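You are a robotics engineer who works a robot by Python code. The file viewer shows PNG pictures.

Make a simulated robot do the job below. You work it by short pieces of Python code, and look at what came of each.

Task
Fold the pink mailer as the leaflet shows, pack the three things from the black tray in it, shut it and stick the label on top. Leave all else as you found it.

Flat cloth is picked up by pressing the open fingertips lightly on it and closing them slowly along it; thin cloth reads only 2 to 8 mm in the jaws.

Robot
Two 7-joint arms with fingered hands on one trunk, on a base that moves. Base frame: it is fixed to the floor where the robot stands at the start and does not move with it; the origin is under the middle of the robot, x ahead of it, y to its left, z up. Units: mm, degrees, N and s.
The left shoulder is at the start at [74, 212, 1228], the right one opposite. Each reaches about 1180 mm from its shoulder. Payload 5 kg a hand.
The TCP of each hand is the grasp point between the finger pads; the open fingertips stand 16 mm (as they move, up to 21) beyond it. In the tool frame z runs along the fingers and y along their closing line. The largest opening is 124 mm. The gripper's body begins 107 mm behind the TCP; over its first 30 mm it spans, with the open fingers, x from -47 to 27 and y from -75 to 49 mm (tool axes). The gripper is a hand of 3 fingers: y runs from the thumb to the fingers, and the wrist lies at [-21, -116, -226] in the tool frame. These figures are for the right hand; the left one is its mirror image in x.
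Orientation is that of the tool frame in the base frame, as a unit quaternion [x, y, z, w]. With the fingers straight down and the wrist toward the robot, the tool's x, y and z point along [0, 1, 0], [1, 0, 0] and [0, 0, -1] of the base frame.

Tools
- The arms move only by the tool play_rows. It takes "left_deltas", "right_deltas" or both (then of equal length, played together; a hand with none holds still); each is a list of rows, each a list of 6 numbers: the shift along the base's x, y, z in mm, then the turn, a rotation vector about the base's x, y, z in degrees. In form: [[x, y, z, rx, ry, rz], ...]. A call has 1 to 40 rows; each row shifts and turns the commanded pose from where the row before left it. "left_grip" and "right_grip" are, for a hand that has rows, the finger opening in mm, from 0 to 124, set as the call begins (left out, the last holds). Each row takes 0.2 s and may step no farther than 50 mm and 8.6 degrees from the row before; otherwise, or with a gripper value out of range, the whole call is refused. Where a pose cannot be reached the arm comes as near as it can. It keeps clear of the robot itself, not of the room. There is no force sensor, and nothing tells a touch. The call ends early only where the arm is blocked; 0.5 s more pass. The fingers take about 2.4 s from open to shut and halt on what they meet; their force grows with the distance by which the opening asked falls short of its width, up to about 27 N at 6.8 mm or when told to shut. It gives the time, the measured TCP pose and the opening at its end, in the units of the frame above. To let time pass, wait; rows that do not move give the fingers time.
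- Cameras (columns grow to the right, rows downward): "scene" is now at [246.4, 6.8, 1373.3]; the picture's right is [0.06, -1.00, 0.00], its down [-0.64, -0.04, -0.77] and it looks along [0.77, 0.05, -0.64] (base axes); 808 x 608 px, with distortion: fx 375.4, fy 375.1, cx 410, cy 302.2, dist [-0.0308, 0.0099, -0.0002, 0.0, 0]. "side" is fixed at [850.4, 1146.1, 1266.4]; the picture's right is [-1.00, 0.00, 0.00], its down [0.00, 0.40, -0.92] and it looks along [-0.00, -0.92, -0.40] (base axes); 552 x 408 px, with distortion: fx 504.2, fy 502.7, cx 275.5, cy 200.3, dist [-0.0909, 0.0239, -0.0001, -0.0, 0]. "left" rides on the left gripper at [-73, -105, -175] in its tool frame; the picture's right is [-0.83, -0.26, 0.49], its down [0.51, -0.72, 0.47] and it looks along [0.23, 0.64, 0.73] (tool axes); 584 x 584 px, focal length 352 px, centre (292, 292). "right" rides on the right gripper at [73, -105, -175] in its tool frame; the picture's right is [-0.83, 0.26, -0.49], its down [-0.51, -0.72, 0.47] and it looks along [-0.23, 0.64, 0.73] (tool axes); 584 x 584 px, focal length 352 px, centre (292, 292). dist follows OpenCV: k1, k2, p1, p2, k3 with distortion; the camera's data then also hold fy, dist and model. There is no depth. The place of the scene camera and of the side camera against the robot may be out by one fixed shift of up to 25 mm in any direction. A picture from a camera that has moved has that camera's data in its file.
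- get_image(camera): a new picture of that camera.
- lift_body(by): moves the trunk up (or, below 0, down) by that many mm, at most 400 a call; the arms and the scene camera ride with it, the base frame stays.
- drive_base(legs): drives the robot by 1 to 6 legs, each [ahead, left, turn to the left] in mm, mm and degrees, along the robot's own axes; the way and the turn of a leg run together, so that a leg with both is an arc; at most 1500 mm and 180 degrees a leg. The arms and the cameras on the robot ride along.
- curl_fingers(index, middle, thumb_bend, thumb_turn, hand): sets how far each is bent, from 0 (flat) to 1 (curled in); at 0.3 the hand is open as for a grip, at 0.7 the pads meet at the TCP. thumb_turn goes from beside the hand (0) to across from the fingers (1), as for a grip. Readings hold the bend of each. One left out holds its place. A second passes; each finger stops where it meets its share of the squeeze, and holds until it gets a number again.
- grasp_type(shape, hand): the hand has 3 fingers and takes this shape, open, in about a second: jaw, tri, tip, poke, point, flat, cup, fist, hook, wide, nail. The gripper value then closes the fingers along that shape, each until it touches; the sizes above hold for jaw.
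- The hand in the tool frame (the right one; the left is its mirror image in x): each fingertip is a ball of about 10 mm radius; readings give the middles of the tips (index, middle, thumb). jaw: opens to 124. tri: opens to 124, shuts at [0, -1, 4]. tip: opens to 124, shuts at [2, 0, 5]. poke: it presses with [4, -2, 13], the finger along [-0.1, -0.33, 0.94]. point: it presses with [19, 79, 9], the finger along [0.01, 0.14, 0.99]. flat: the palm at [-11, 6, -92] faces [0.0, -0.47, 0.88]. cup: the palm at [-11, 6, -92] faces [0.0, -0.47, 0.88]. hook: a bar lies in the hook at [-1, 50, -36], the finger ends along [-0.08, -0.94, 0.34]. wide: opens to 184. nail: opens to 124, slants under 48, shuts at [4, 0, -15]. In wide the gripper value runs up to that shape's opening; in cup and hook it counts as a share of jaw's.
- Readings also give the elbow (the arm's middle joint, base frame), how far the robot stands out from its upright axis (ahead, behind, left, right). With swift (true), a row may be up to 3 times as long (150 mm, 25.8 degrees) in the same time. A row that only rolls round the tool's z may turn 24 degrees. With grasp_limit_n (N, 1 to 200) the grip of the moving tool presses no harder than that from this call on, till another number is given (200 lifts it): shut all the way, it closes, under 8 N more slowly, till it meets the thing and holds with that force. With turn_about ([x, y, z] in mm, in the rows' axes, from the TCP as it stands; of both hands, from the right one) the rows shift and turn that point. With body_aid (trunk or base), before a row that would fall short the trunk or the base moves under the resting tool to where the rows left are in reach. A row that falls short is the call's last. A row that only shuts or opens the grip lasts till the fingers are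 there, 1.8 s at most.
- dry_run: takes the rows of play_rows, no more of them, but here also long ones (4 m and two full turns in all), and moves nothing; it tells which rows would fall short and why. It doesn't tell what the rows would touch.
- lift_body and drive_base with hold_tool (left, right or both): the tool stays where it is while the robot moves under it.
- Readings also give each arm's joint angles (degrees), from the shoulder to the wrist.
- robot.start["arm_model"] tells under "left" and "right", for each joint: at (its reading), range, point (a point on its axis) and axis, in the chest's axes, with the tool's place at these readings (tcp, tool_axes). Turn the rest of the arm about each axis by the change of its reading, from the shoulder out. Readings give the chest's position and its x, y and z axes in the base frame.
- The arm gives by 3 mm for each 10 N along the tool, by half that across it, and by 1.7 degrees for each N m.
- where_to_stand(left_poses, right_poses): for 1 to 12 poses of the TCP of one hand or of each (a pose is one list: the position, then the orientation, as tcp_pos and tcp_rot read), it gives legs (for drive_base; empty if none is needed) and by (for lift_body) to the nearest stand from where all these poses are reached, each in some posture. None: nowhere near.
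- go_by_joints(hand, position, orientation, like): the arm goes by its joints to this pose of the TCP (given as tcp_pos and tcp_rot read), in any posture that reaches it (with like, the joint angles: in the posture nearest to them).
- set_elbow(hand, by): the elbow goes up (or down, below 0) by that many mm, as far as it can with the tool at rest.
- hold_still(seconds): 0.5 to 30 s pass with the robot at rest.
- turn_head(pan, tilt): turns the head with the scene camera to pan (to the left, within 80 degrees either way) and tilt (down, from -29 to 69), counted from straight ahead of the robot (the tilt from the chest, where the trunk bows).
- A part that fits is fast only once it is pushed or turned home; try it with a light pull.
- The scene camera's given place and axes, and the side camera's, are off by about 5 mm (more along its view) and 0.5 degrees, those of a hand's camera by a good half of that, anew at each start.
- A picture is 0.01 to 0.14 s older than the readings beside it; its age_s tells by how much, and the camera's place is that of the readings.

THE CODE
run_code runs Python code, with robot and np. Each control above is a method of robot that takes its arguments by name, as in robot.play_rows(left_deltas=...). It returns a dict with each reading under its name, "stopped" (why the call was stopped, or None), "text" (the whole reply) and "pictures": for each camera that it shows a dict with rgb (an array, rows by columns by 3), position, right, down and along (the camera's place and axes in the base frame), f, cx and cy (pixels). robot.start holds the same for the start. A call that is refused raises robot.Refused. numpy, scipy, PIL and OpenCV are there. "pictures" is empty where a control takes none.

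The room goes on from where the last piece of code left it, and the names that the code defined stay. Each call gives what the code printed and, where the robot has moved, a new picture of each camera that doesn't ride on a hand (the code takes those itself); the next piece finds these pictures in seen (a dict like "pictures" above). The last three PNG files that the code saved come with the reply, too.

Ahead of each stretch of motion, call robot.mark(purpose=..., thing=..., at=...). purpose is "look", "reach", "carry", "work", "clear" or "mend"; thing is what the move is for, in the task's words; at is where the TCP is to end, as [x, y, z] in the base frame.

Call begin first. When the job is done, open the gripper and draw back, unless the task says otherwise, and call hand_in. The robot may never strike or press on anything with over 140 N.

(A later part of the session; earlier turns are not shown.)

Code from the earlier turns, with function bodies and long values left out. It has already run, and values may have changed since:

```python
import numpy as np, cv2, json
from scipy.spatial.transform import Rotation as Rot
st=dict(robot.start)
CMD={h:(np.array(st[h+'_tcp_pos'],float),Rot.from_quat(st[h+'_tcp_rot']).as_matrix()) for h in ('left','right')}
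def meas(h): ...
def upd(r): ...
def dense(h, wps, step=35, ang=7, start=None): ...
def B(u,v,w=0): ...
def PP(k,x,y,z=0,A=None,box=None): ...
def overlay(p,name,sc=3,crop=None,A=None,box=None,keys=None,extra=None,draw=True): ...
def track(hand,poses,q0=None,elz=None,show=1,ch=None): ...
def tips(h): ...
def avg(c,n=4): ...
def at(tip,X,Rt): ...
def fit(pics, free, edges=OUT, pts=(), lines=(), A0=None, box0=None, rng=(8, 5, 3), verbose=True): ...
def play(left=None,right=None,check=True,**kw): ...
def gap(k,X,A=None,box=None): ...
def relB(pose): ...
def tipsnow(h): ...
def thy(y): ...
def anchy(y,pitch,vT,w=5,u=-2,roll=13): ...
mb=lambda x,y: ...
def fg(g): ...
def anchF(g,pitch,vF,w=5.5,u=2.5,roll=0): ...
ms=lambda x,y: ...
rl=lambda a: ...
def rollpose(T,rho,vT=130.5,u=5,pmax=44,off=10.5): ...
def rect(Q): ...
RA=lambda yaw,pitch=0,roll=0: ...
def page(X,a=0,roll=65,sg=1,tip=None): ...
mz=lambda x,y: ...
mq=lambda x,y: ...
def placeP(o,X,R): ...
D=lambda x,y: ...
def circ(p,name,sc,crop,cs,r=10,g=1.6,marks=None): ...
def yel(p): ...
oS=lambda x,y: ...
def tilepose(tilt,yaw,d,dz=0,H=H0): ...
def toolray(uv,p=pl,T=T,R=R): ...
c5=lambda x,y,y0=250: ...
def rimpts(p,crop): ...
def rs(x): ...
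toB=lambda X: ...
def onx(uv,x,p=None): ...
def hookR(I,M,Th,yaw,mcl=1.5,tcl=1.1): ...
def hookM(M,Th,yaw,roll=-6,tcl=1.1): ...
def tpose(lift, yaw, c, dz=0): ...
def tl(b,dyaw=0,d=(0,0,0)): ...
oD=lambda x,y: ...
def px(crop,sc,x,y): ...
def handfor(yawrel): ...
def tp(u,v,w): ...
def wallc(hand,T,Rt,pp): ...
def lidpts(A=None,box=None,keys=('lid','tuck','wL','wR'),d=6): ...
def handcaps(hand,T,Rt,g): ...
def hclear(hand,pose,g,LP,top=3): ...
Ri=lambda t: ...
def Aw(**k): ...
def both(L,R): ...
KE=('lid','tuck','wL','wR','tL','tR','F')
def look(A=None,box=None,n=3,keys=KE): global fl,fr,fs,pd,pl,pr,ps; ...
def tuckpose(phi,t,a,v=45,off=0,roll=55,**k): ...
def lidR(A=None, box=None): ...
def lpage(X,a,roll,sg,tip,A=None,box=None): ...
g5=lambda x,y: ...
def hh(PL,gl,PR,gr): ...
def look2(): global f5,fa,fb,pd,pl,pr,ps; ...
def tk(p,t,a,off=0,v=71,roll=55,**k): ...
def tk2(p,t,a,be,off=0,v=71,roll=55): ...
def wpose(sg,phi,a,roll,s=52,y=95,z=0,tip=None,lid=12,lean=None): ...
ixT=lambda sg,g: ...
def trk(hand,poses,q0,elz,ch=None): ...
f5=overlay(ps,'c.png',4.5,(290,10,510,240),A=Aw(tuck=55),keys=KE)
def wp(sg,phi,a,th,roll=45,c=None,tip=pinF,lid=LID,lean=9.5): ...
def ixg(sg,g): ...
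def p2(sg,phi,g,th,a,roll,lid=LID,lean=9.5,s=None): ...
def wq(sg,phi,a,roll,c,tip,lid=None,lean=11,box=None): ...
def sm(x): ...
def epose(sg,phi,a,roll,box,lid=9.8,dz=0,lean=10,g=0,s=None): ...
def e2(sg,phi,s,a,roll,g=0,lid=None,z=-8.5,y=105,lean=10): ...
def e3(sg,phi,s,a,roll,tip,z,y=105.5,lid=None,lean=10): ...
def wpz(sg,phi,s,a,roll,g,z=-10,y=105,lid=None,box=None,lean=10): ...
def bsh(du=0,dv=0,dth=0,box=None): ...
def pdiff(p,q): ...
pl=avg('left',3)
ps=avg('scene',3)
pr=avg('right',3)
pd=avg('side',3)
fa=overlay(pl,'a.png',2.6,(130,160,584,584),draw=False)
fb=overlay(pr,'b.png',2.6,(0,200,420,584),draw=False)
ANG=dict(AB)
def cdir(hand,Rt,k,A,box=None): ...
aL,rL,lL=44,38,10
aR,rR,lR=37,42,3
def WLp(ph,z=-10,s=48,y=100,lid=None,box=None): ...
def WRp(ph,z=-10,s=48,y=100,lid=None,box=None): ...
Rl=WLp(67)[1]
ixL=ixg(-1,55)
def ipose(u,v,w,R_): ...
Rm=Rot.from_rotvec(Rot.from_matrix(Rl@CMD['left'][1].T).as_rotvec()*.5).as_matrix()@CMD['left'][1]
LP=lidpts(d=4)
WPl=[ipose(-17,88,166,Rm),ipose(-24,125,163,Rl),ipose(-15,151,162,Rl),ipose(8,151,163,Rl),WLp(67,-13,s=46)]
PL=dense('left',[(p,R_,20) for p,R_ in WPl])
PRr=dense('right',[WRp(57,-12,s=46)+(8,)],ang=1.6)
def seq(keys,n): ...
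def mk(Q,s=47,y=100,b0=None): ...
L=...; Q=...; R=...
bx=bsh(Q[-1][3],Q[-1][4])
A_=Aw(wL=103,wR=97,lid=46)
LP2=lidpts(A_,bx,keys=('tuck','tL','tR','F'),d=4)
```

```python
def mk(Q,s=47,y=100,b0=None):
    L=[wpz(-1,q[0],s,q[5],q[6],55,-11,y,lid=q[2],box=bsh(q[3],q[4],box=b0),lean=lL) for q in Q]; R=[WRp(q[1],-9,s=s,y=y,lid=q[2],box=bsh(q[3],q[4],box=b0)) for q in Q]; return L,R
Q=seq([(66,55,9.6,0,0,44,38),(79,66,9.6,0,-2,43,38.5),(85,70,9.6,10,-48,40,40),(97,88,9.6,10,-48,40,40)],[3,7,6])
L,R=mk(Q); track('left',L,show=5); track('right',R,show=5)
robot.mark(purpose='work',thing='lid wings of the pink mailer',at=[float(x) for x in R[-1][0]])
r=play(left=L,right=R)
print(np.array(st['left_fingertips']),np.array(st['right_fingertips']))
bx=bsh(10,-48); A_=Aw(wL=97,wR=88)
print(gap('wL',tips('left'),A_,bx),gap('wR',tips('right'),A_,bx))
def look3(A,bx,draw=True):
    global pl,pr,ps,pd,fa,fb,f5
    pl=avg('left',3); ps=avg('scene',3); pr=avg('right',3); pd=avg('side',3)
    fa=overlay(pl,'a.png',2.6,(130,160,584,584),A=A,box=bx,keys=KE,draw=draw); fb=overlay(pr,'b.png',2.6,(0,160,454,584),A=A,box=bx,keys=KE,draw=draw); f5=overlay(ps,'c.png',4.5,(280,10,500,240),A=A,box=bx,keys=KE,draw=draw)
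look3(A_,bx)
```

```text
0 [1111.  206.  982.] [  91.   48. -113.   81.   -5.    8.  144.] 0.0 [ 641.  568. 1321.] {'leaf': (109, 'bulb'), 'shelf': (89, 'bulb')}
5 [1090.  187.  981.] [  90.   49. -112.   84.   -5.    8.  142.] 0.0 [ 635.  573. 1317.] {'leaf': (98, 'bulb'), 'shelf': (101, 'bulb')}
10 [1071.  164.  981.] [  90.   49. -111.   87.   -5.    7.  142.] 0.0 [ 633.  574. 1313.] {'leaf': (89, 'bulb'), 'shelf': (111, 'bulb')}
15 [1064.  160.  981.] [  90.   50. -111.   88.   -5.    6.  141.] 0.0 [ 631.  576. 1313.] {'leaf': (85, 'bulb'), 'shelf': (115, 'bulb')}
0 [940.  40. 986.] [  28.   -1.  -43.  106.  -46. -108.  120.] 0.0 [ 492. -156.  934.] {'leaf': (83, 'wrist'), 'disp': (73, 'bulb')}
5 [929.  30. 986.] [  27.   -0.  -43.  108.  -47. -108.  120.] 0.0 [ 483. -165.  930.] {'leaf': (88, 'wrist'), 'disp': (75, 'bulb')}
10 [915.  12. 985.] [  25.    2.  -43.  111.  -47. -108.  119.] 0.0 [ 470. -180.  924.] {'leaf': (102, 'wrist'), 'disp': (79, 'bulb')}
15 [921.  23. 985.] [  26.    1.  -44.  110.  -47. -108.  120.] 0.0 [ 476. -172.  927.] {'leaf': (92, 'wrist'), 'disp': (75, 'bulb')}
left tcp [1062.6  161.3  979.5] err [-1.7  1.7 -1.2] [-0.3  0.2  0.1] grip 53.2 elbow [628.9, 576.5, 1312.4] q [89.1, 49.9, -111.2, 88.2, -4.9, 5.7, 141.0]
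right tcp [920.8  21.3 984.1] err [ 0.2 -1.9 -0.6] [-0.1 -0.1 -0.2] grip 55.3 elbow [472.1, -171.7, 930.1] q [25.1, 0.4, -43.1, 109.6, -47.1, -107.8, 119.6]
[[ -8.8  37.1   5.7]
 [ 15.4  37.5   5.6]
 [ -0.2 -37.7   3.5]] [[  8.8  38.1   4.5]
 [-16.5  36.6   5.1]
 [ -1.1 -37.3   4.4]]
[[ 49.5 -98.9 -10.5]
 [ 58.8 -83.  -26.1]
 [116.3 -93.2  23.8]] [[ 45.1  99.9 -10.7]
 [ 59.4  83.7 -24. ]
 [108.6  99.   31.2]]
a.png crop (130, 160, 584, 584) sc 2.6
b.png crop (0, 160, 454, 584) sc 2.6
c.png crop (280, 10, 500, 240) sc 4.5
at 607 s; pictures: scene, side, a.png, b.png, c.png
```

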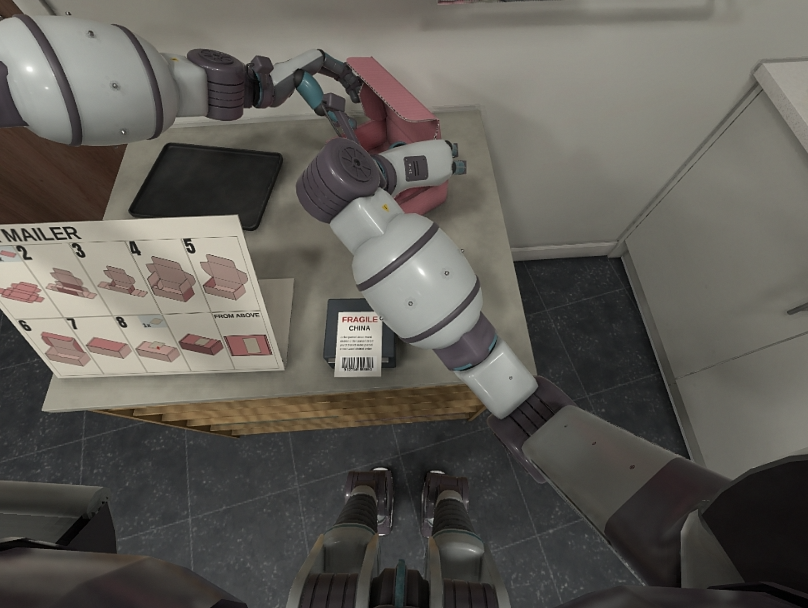

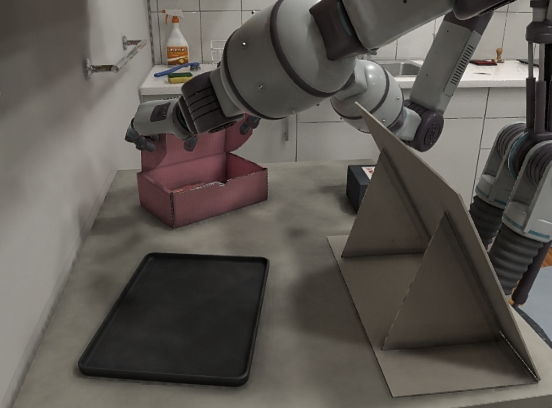

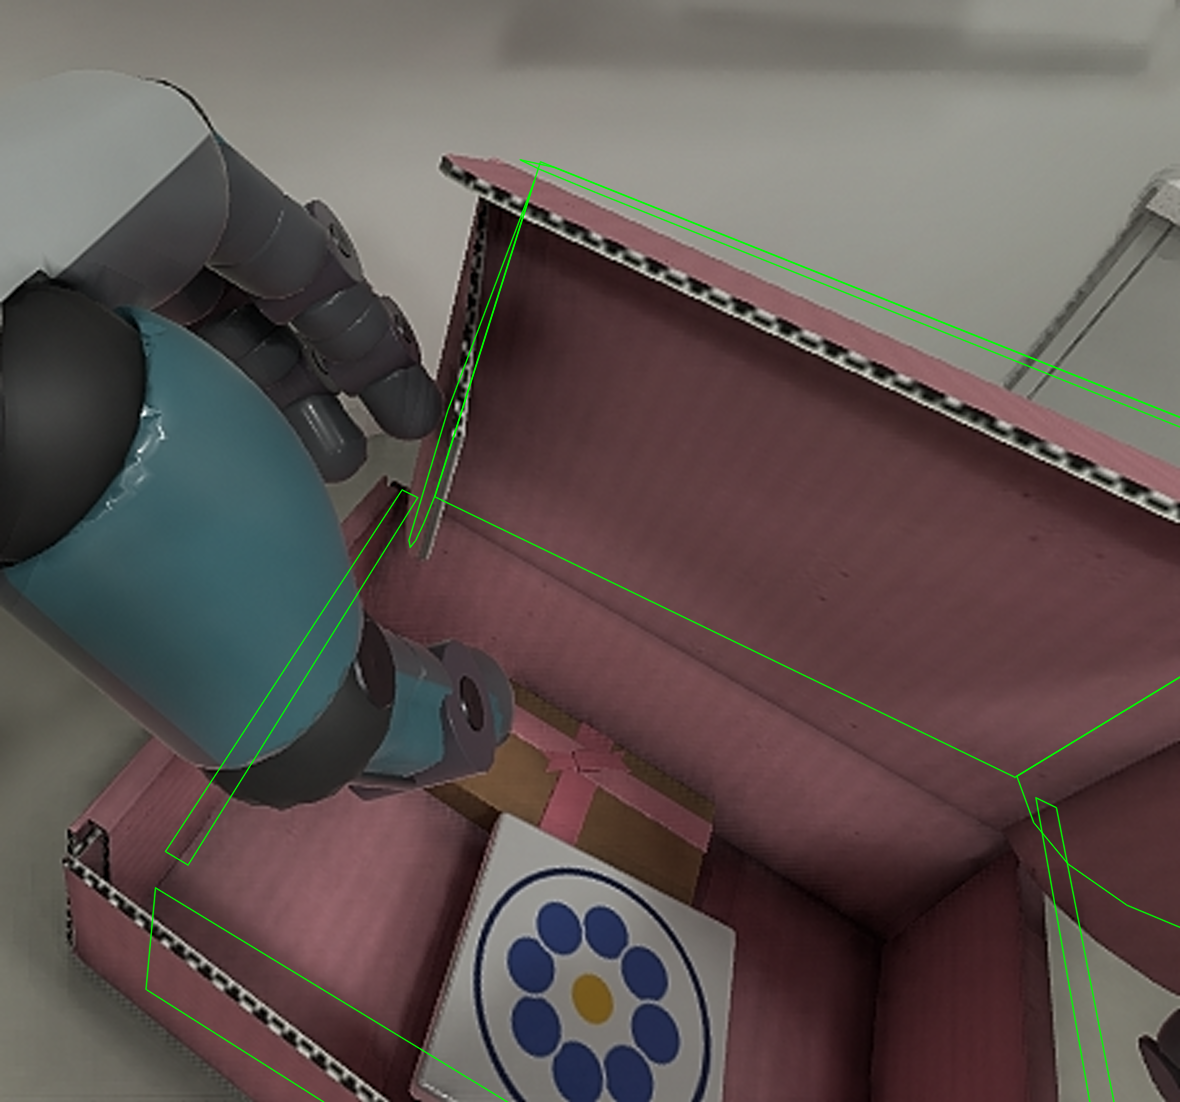

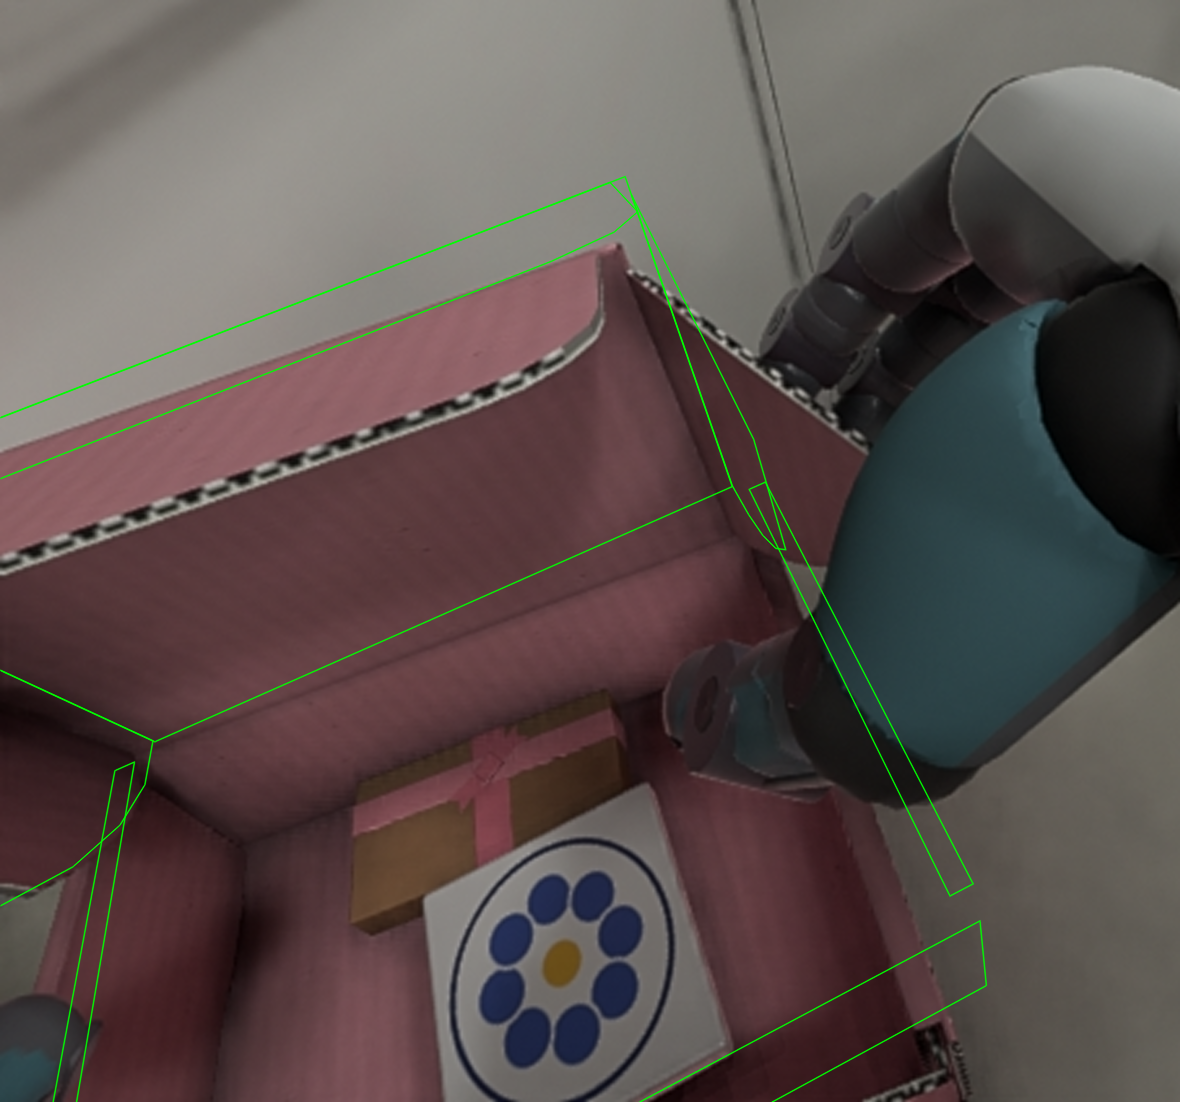

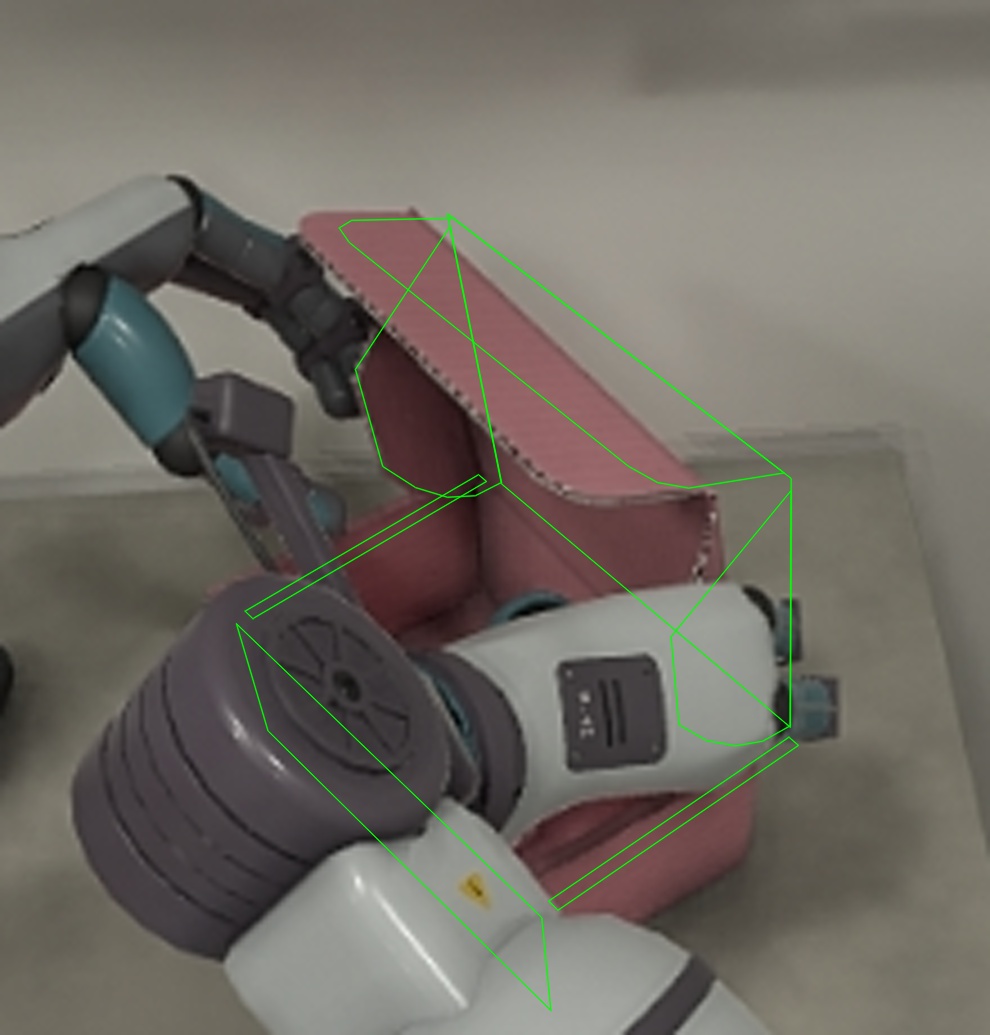

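```python
pts=[(pl,'lid',(0,-107),fa(1003,828)),(pl,'floor',(76,-108),fa(884,942)),(pl,'F',(75,-116),fa(72,860)),(pl,'wL',(67,-119),fa(462,432)),(pl,'wL',(67,-65),fa(426,556)),
 (pr,'lid',(0,107),fb(148,780)),(pr,'lid',(0,-107),fb(735,535)),(pr,'lid',(149,-107),fb(617,245)),(pr,'floor',(76,108),fb(243,843)),
 (ps,'lid',(149,107),f5(412,210)),(ps,'lid',(149,-107),f5(712,492))]
lines=[(pr,'wR',(0,143),(67,119),fb(866,448)),(pl,'tuck',(70,-85),(70,85),fa(800,336)),(pr,'tuck',(70,-85),(70,85),fb(300,453)),(pl,'wR',(18,7),(35,20),fa(1100,945))]
AB,bB=fit([],['x','y','th','lid','wL','wR','tuck'],edges={},pts=pts,lines=lines,A0=Aw(wL=110,wR=60),box0=bsh(0,-30,-5))
overlay(pl,'a.png',2.6,(130,160,584,584),A=AB,box=bB,keys=KE); overlay(pr,'b.png',2.6,(0,160,454,584),A=AB,box=bB,keys=KE); overlay(pd,'c.png',7,(115,85,285,245),A=AB,box=bB,keys=KE)
print(gap('wL',tips('left'),AB,bB),gap('wR',tips('right'),AB,bB))
```

```text
pose [1006.6  101.5  821.6] -51.51 {'lid': 10.5, 'wL': 113.9, 'wR': 56.3, 'tuck': 60.7} rms 0.76 []
[-0.3  1.7 -1.7 -1.2  0.4 -0.1  0.3  0.1 -0.5  1.3 -5.6 -6.   0.5  2.8 -0.5 -0.4  5.1  3.9  1.9  0.5  2.6  1.2 -0.2 -3.4  2.1  2.3]
a.png crop (130, 160, 584, 584) sc 2.6
b.png crop (0, 160, 454, 584) sc 2.6
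c.png crop (115, 85, 285, 245) sc 7
[[ 42.  -98.7 -11. ]
 [ 48.1 -83.2 -28.5]
 [114.6 -93.4   8.6]] [[ 26.7  96.4  -9. ]
 [ 45.5  80.3 -14.1]
 [ 64.5  97.1  57. ]]
at 607 s; pictures: a.png, b.png, c.png
```

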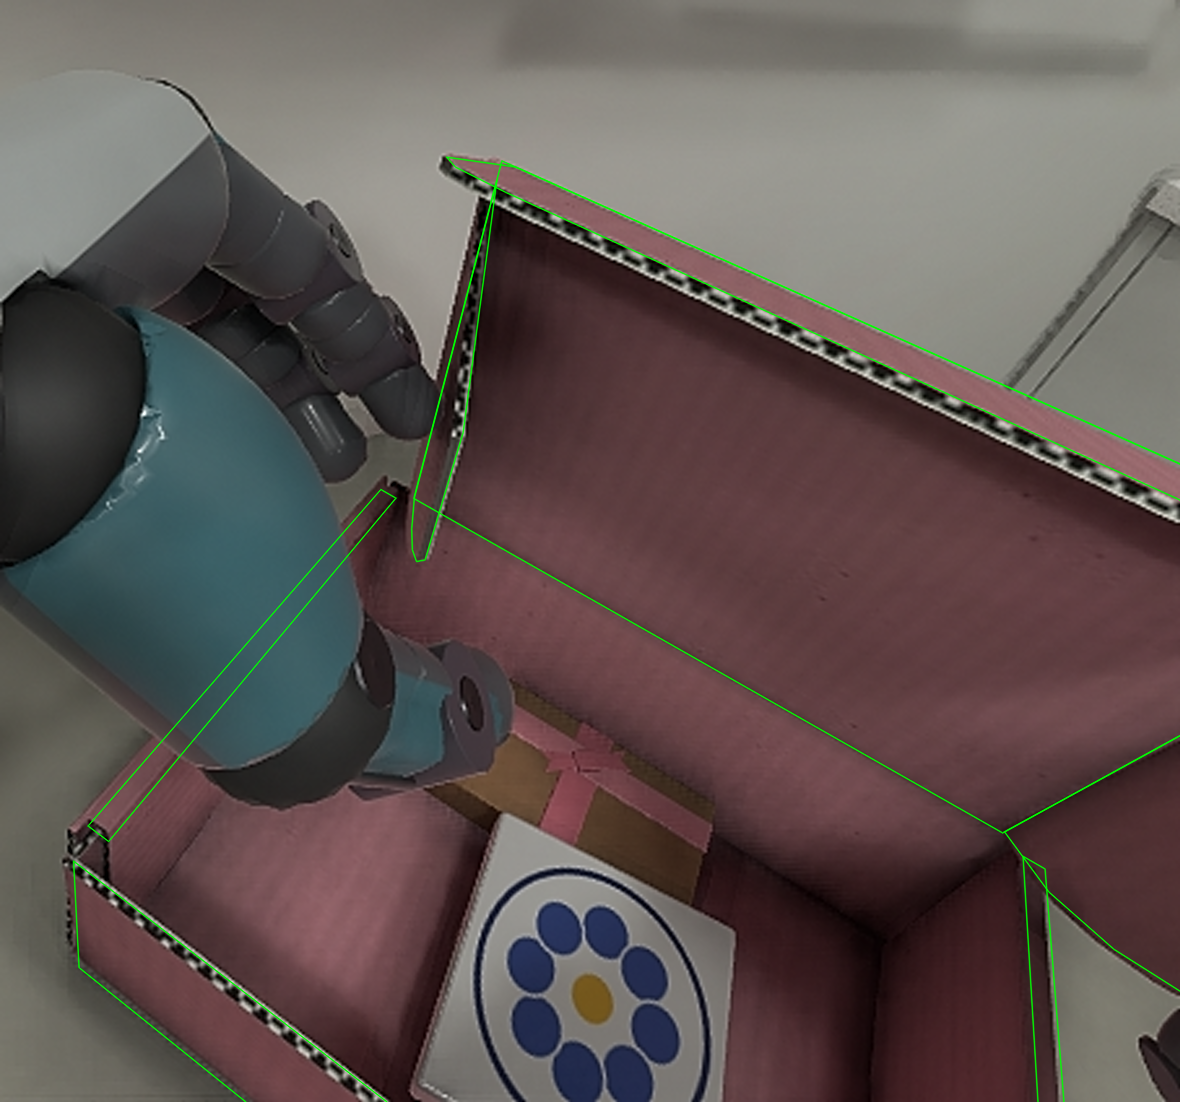

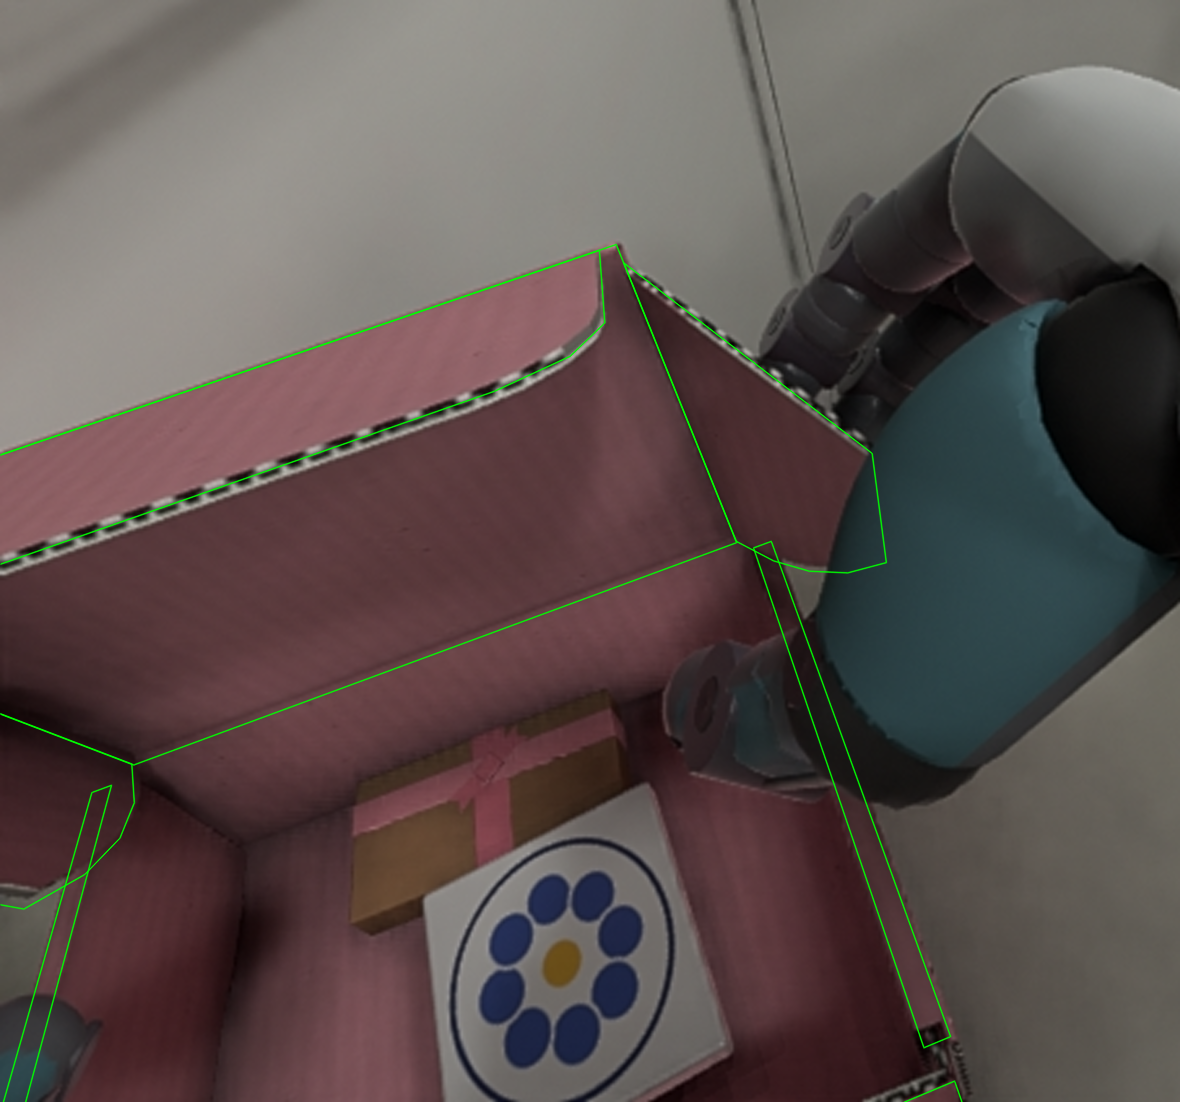

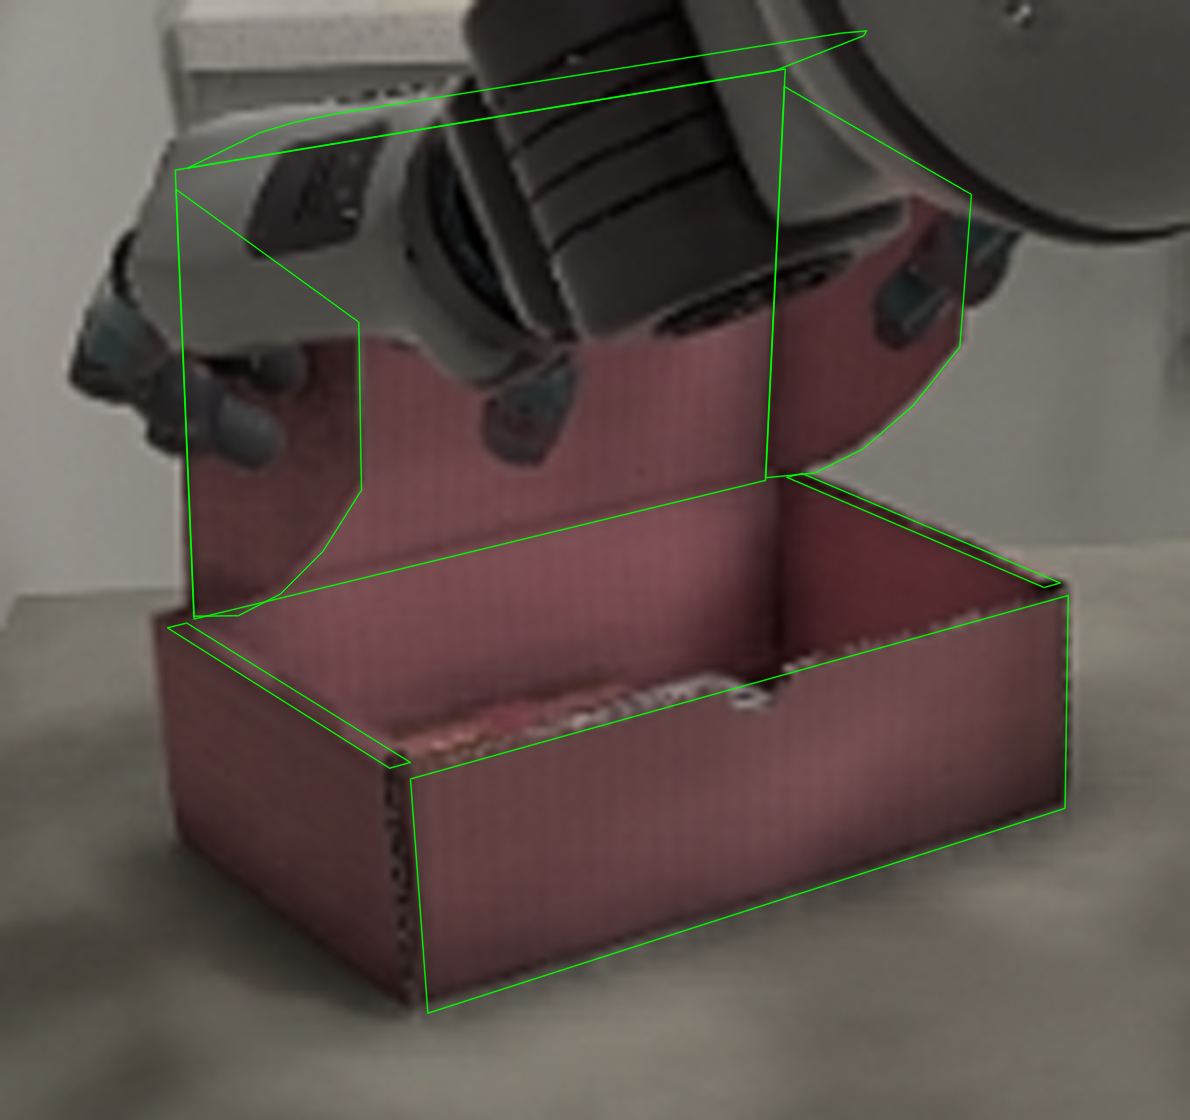

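```python
BOX=dict(bB);BOX['C']=bB['C'].copy();ANG=dict(AB)
print(st['right_bend'],st['left_bend'])
robot.mark(purpose='work',thing='right lid wing of the pink mailer',at=[float(x) for x in CMD['right'][0]])
r=upd(robot.curl_fingers(middle=0.66,hand='right')); print(r['text'][:900])
print(np.array(st['left_fingertips']),np.array(st['right_fingertips']))
print(gap('wL',tips('left')),gap('wR',tips('right')))
look3(Aw(wR=72),BOX)
```

```text
[0.51, 0.52, 0.53, 1.0] [0.52, 0.52, 0.53, 1.0]
time_s: 608.1
left_tcp_pos: [1062.6, 160.8, 979.0]
left_tcp_rot: [0.698, 0.594, -0.254, 0.308]
left_grip_width: 54.5
left_shape: jaw
left_bend: [0.52, 0.52, 0.53, 1.0]
left_fingertips: [[-7.7, 36.4, 4.8], [15.4, 37.5, 5.6], [-0.2, -37.7, 3.5]]
left_joint angles: [89.1, 49.9, -111.2, 88.2, -4.9, 5.8, 141.0]
left_elbow: [631.3, 573.1, 1310.9]
right_tcp_pos: [920.9, 21.3, 983.7]
right_tcp_rot: [0.926, 0.06, 0.374, -0.001]
right_grip_width: 59.4
right_shape: fingers
right_bend: [0.53, 0.63, 0.53, 1.0]
right_fingertips: [[8.8, 36.1, 5.2], [-15.3, 17.8, 6.6], [-1.1, -37.3, 4.4]]
right_joint angles: [25.1, 0.5, -43.2, 109.7, -47.1, -107.8, 119.5]
right_elbow: [476.0, -174.5, 925.7]
trunk travel left (down, up): [-559.0, 4.0]
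robot x, y, heading: [300.8, 19.8, 0.5]
stands out: [850.0, 260.0, 647.0, 292.0]
chest position: [285.5, 18.6, 1378.1]
chest axes: [[0.9908, 0.0038, -0.1353], [-0.0038, 1.0
[[ -7.7  36.4   4.8]
 [ 15.4  37.5   5.6]
 [ -0.2 -37.7   3.5]] [[  8.8  36.1   5.2]
 [-15.3  17.8   6.6]
 [ -1.1 -37.3   4.4]]
[[ 43.  -98.  -11.5]
 [ 47.9 -82.5 -28. ]
 [114.5 -93.    9. ]] [[27.  95.6 -6.8]
 [51.4 81.1  3.9]
 [64.6 96.8 57. ]]
a.png crop (130, 160, 584, 584) sc 2.6
b.png crop (0, 160, 454, 584) sc 2.6
c.png crop (280, 10, 500, 240) sc 4.5
at 608 s; pictures: scene, side, a.png, b.png, c.png
```

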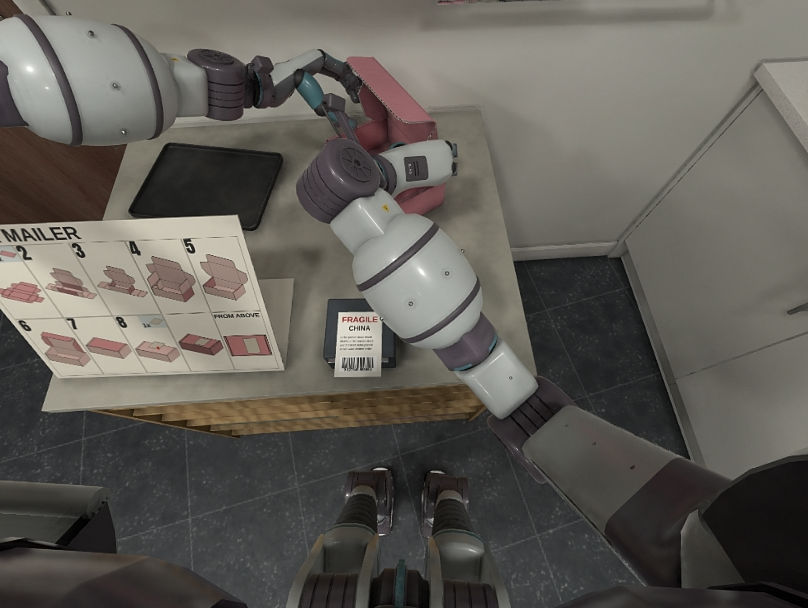

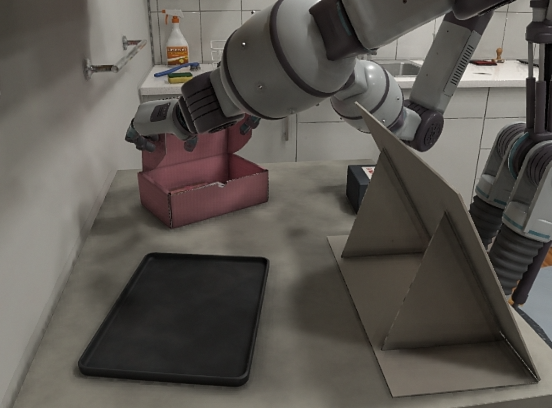

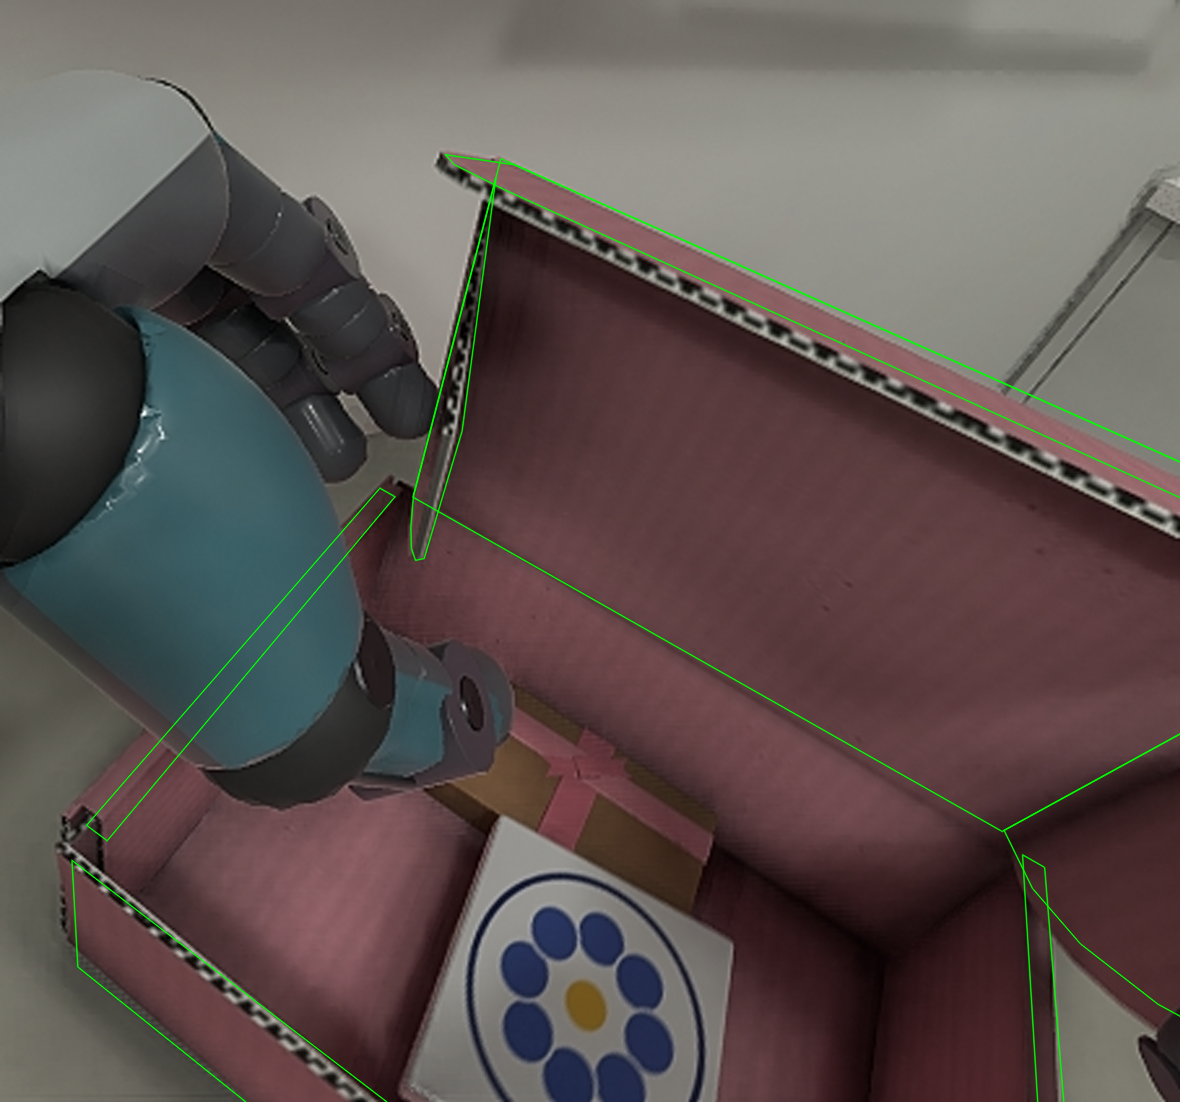

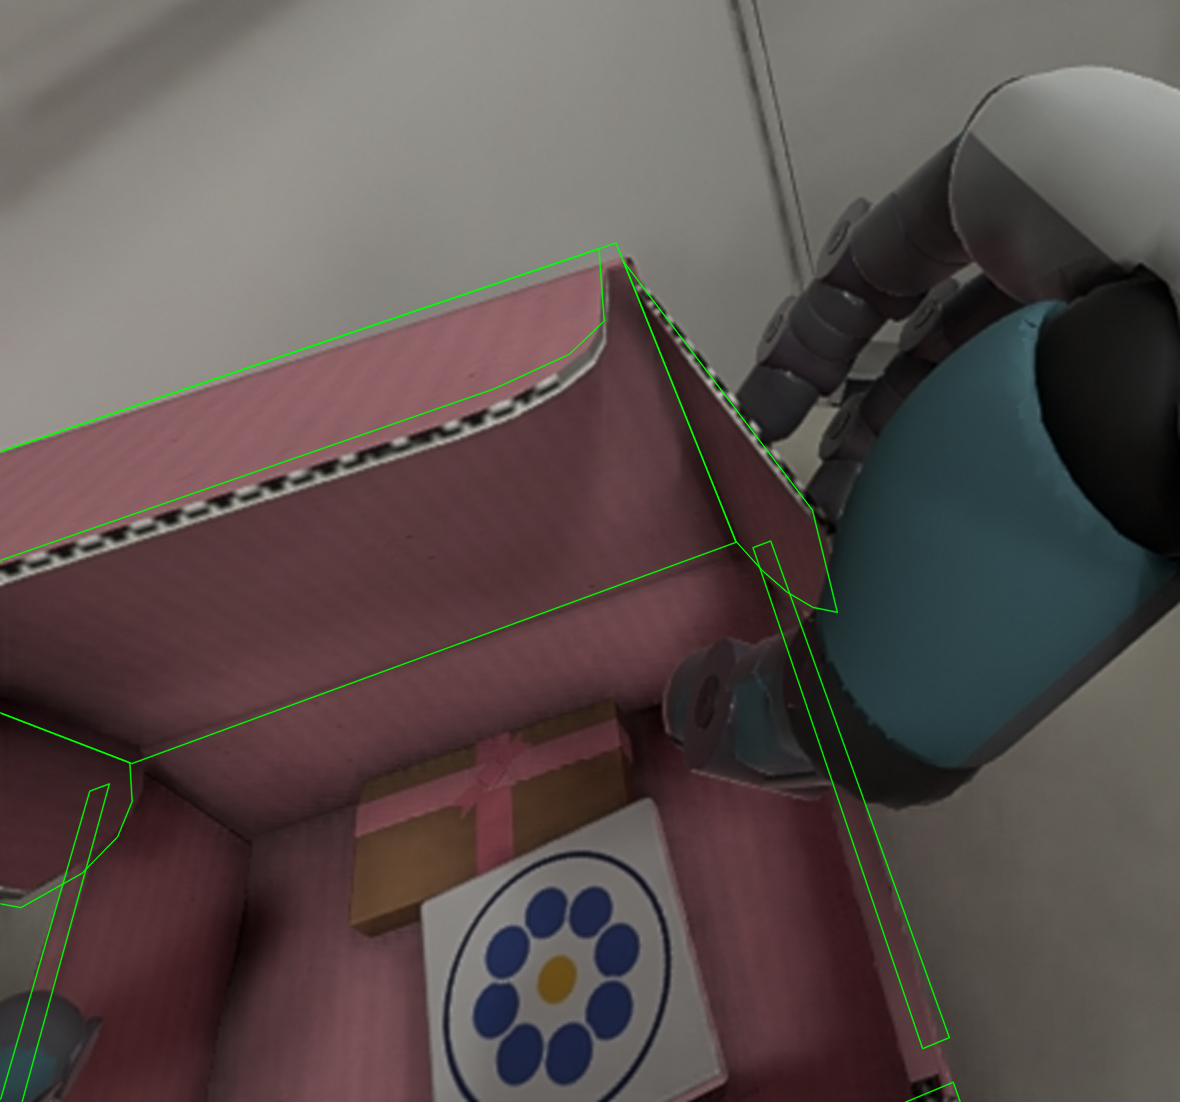

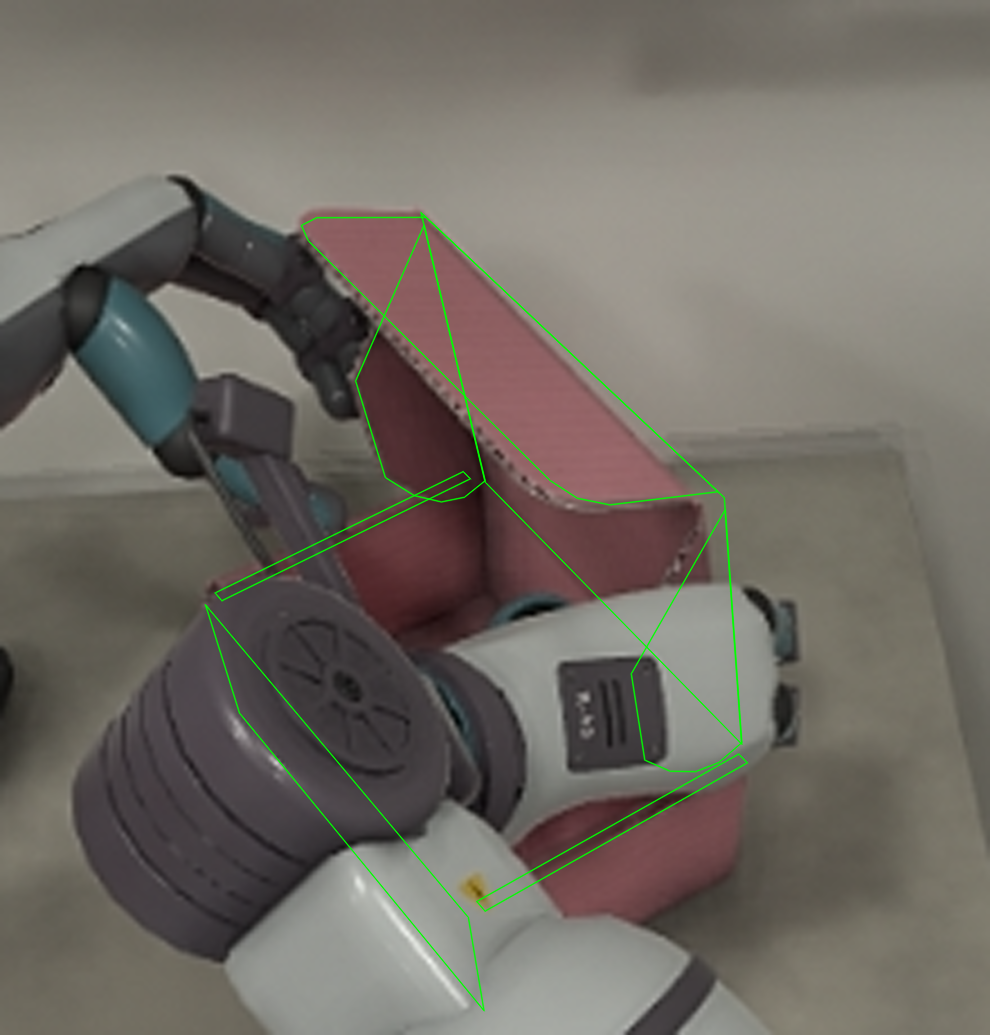

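```python
pts=[(pl,'lid',(0,-107),fa(1008,850)),(pl,'floor',(76,-108),fa(884,960)),(pl,'F',(75,-116),fa(66,848)),(pl,'wL',(67,-119),fa(450,432)),(pl,'wL',(67,-65),fa(420,558)),
 (pr,'lid',(0,107),fb(152,772)),(pr,'lid',(0,-107),fb(738,552)),(pr,'lid',(149,-107),fb(624,260)),(pr,'floor',(76,108),fb(250,840)),
 (ps,'lid',(149,107),f5(420,211)),(ps,'lid',(149,-107),f5(700,507))]
lines=[(pr,'wR',(0,143),(67,119),fb(820,520)),(pl,'tuck',(70,-85),(70,85),fa(800,345)),(pr,'tuck',(70,-85),(70,85),fb(300,468)),(pl,'wR',(18,7),(35,20),fa(1100,985))]
AB,bB=fit([],['x','y','th','lid','wL','wR','tuck'],edges={},pts=pts,lines=lines,A0=Aw(wL=110,wR=72))
print(gap('wL',tips('left'),AB,bB),gap('wR',tips('right'),AB,bB))
print(relB(meas('left')),relB(meas('right')))
```

```text
pose [1005.6  103.9  821.6] -53.27 {'lid': 11.0, 'wL': 112.9, 'wR': 69.8, 'tuck': 59.2} rms 0.59 []
[-0.1  0.1 -0.7 -1.6 -0.4 -0.3  0.5  0.2 -1.3  0.4 -5.7 -5.   2.4  0.4  0.2 -0.4  3.4  3.3  0.2  0.7  2.3 -0.1 -0.1 -6.5  2.2  0.6]
[[ 43.  -98.5 -10.6]
 [ 48.8 -83.2 -27. ]
 [113.4 -93.7  13.2]] [[ 17.7  94.7 -14.7]
 [ 44.1  80.4 -10.6]
 [ 70.7  96.6  37. ]]
(array([-11.6,  80.7, 157.4]), array([ 45.5,  -7.4, -46.6])) (array([   9.4, -117. ,  162.1]), array([-32.1,  -2.5,  43.8]))
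at 608 s; pictures: none, as the robot has not moved
```

```python
BOX=dict(bB);BOX['C']=bB['C'].copy();ANG=dict(AB)
r=upd(robot.curl_fingers(index=0.32,hand='right'))
print(np.array(st['right_fingertips']),st['right_bend'])
gl0=gap('wL',tips('left'))[0]; gr0=gap('wR',tips('right'))[1]; print(gl0,gr0,gap('wR',tips('right'))[0])
XL0=tips('left')[0]; XR0=tips('right')[1]; CL0=CMD['left']; CR0=CMD['right']
def follow(phL,phR,lid=None,box=None):
    A_=Aw(wL=phL,wR=phR,lid=ANG['lid'] if lid is None else lid)
    xl=PP('wL',gl0[0]-np.radians(phL-ANG['wL'])*10,gl0[1],gl0[2],A_,box); xr=PP('wR',gr0[0]-np.radians(phR-ANG['wR'])*10,gr0[1],gr0[2],A_,box)
    return (CL0[0]+xl-XL0,CL0[1]),(CR0[0]+xr-XR0,CR0[1])
Q=seq([(ANG['wL'],ANG['wR'],0),(107,99,1.5)],[8])
LR=[follow(q[0],q[1],box=bsh(dth=q[2])) for q in Q]; L=[x[0] for x in LR]; R=[x[1] for x in LR]
track('left',L,show=9); track('right',R,show=9)
r=play(left=L,right=R)
A_=Aw(wL=107,wR=99); bx=bsh(dth=1.5)
print(np.array(st['left_fingertips']),np.array(st['right_fingertips']))
print(gap('wL',tips('left'),A_,bx),gap('wR',tips('right'),A_,bx))
look3(A_,bx)
```

```text
[[  7.6  61.7   6.4]
 [-17.6  15.7   5.8]
 [ -1.1 -37.3   4.4]] [0.35, 0.65, 0.53, 1.0]
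[ 42.9 -98.9 -10.9] [ 47.1  80.  -10.5] [  1.7  90.6 -34.4]
0 [1064.  160.  981.] [  89.   50. -111.   88.   -5.    6.  141.] 0.0 [ 631.  576. 1313.] {'leaf': (85, 'bulb'), 'shelf': (115, 'bulb')}
7 [1066.  166.  980.] [  89.   50. -111.   88.   -5.    6.  141.] 0.0 [ 630.  578. 1313.] {'leaf': (85, 'bulb'), 'shelf': (115, 'bulb')}
0 [923.  25. 985.] [  25.    0.  -43.  109.  -47. -108.  120.] 0.0 [ 476. -169.  927.] {'leaf': (91, 'wrist'), 'disp': (75, 'bulb')}
7 [939.  37. 984.] [  27.   -1.  -43.  106.  -47. -107.  120.] 0.0 [ 488. -157.  933.] {'leaf': (85, 'wrist'), 'disp': (73, 'bulb')}
left tcp [1064.3  167.2  980. ] err [-1.3  1.4 -0.5] [-0.2  0.2  0. ] grip 54.1 elbow [628.8, 578.3, 1312.1] q [89.2, 50.3, -111.2, 87.8, -4.8, 6.5, 140.8]
right tcp [938.5  33.  984.3] err [-0.7 -3.7  0. ] [-0.1 -0.  -0.1] grip 90.7 elbow [486.7, -160.6, 931.0] q [27.0, -0.9, -43.1, 106.5, -46.6, -107.2, 120.3]
[[ -7.9  36.    5.3]
 [ 15.4  37.5   5.6]
 [ -0.2 -37.7   3.5]] [[  8.2  66.5   5. ]
 [-16.9  13.9   5. ]
 [ -1.1 -37.3   4.4]]
[[ 43.7 -99.5 -10.4]
 [ 50.7 -84.4 -26.8]
 [111.9 -95.1  18.3]] [[-14.7  92.4 -14.5]
 [ 42.5  81.9 -11.5]
 [ 83.8  97.4  19. ]]
a.png crop (130, 160, 584, 584) sc 2.6
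b.png crop (0, 160, 454, 584) sc 2.6
c.png crop (280, 10, 500, 240) sc 4.5
at 612 s; pictures: scene, side, a.png, b.png, c.png
```

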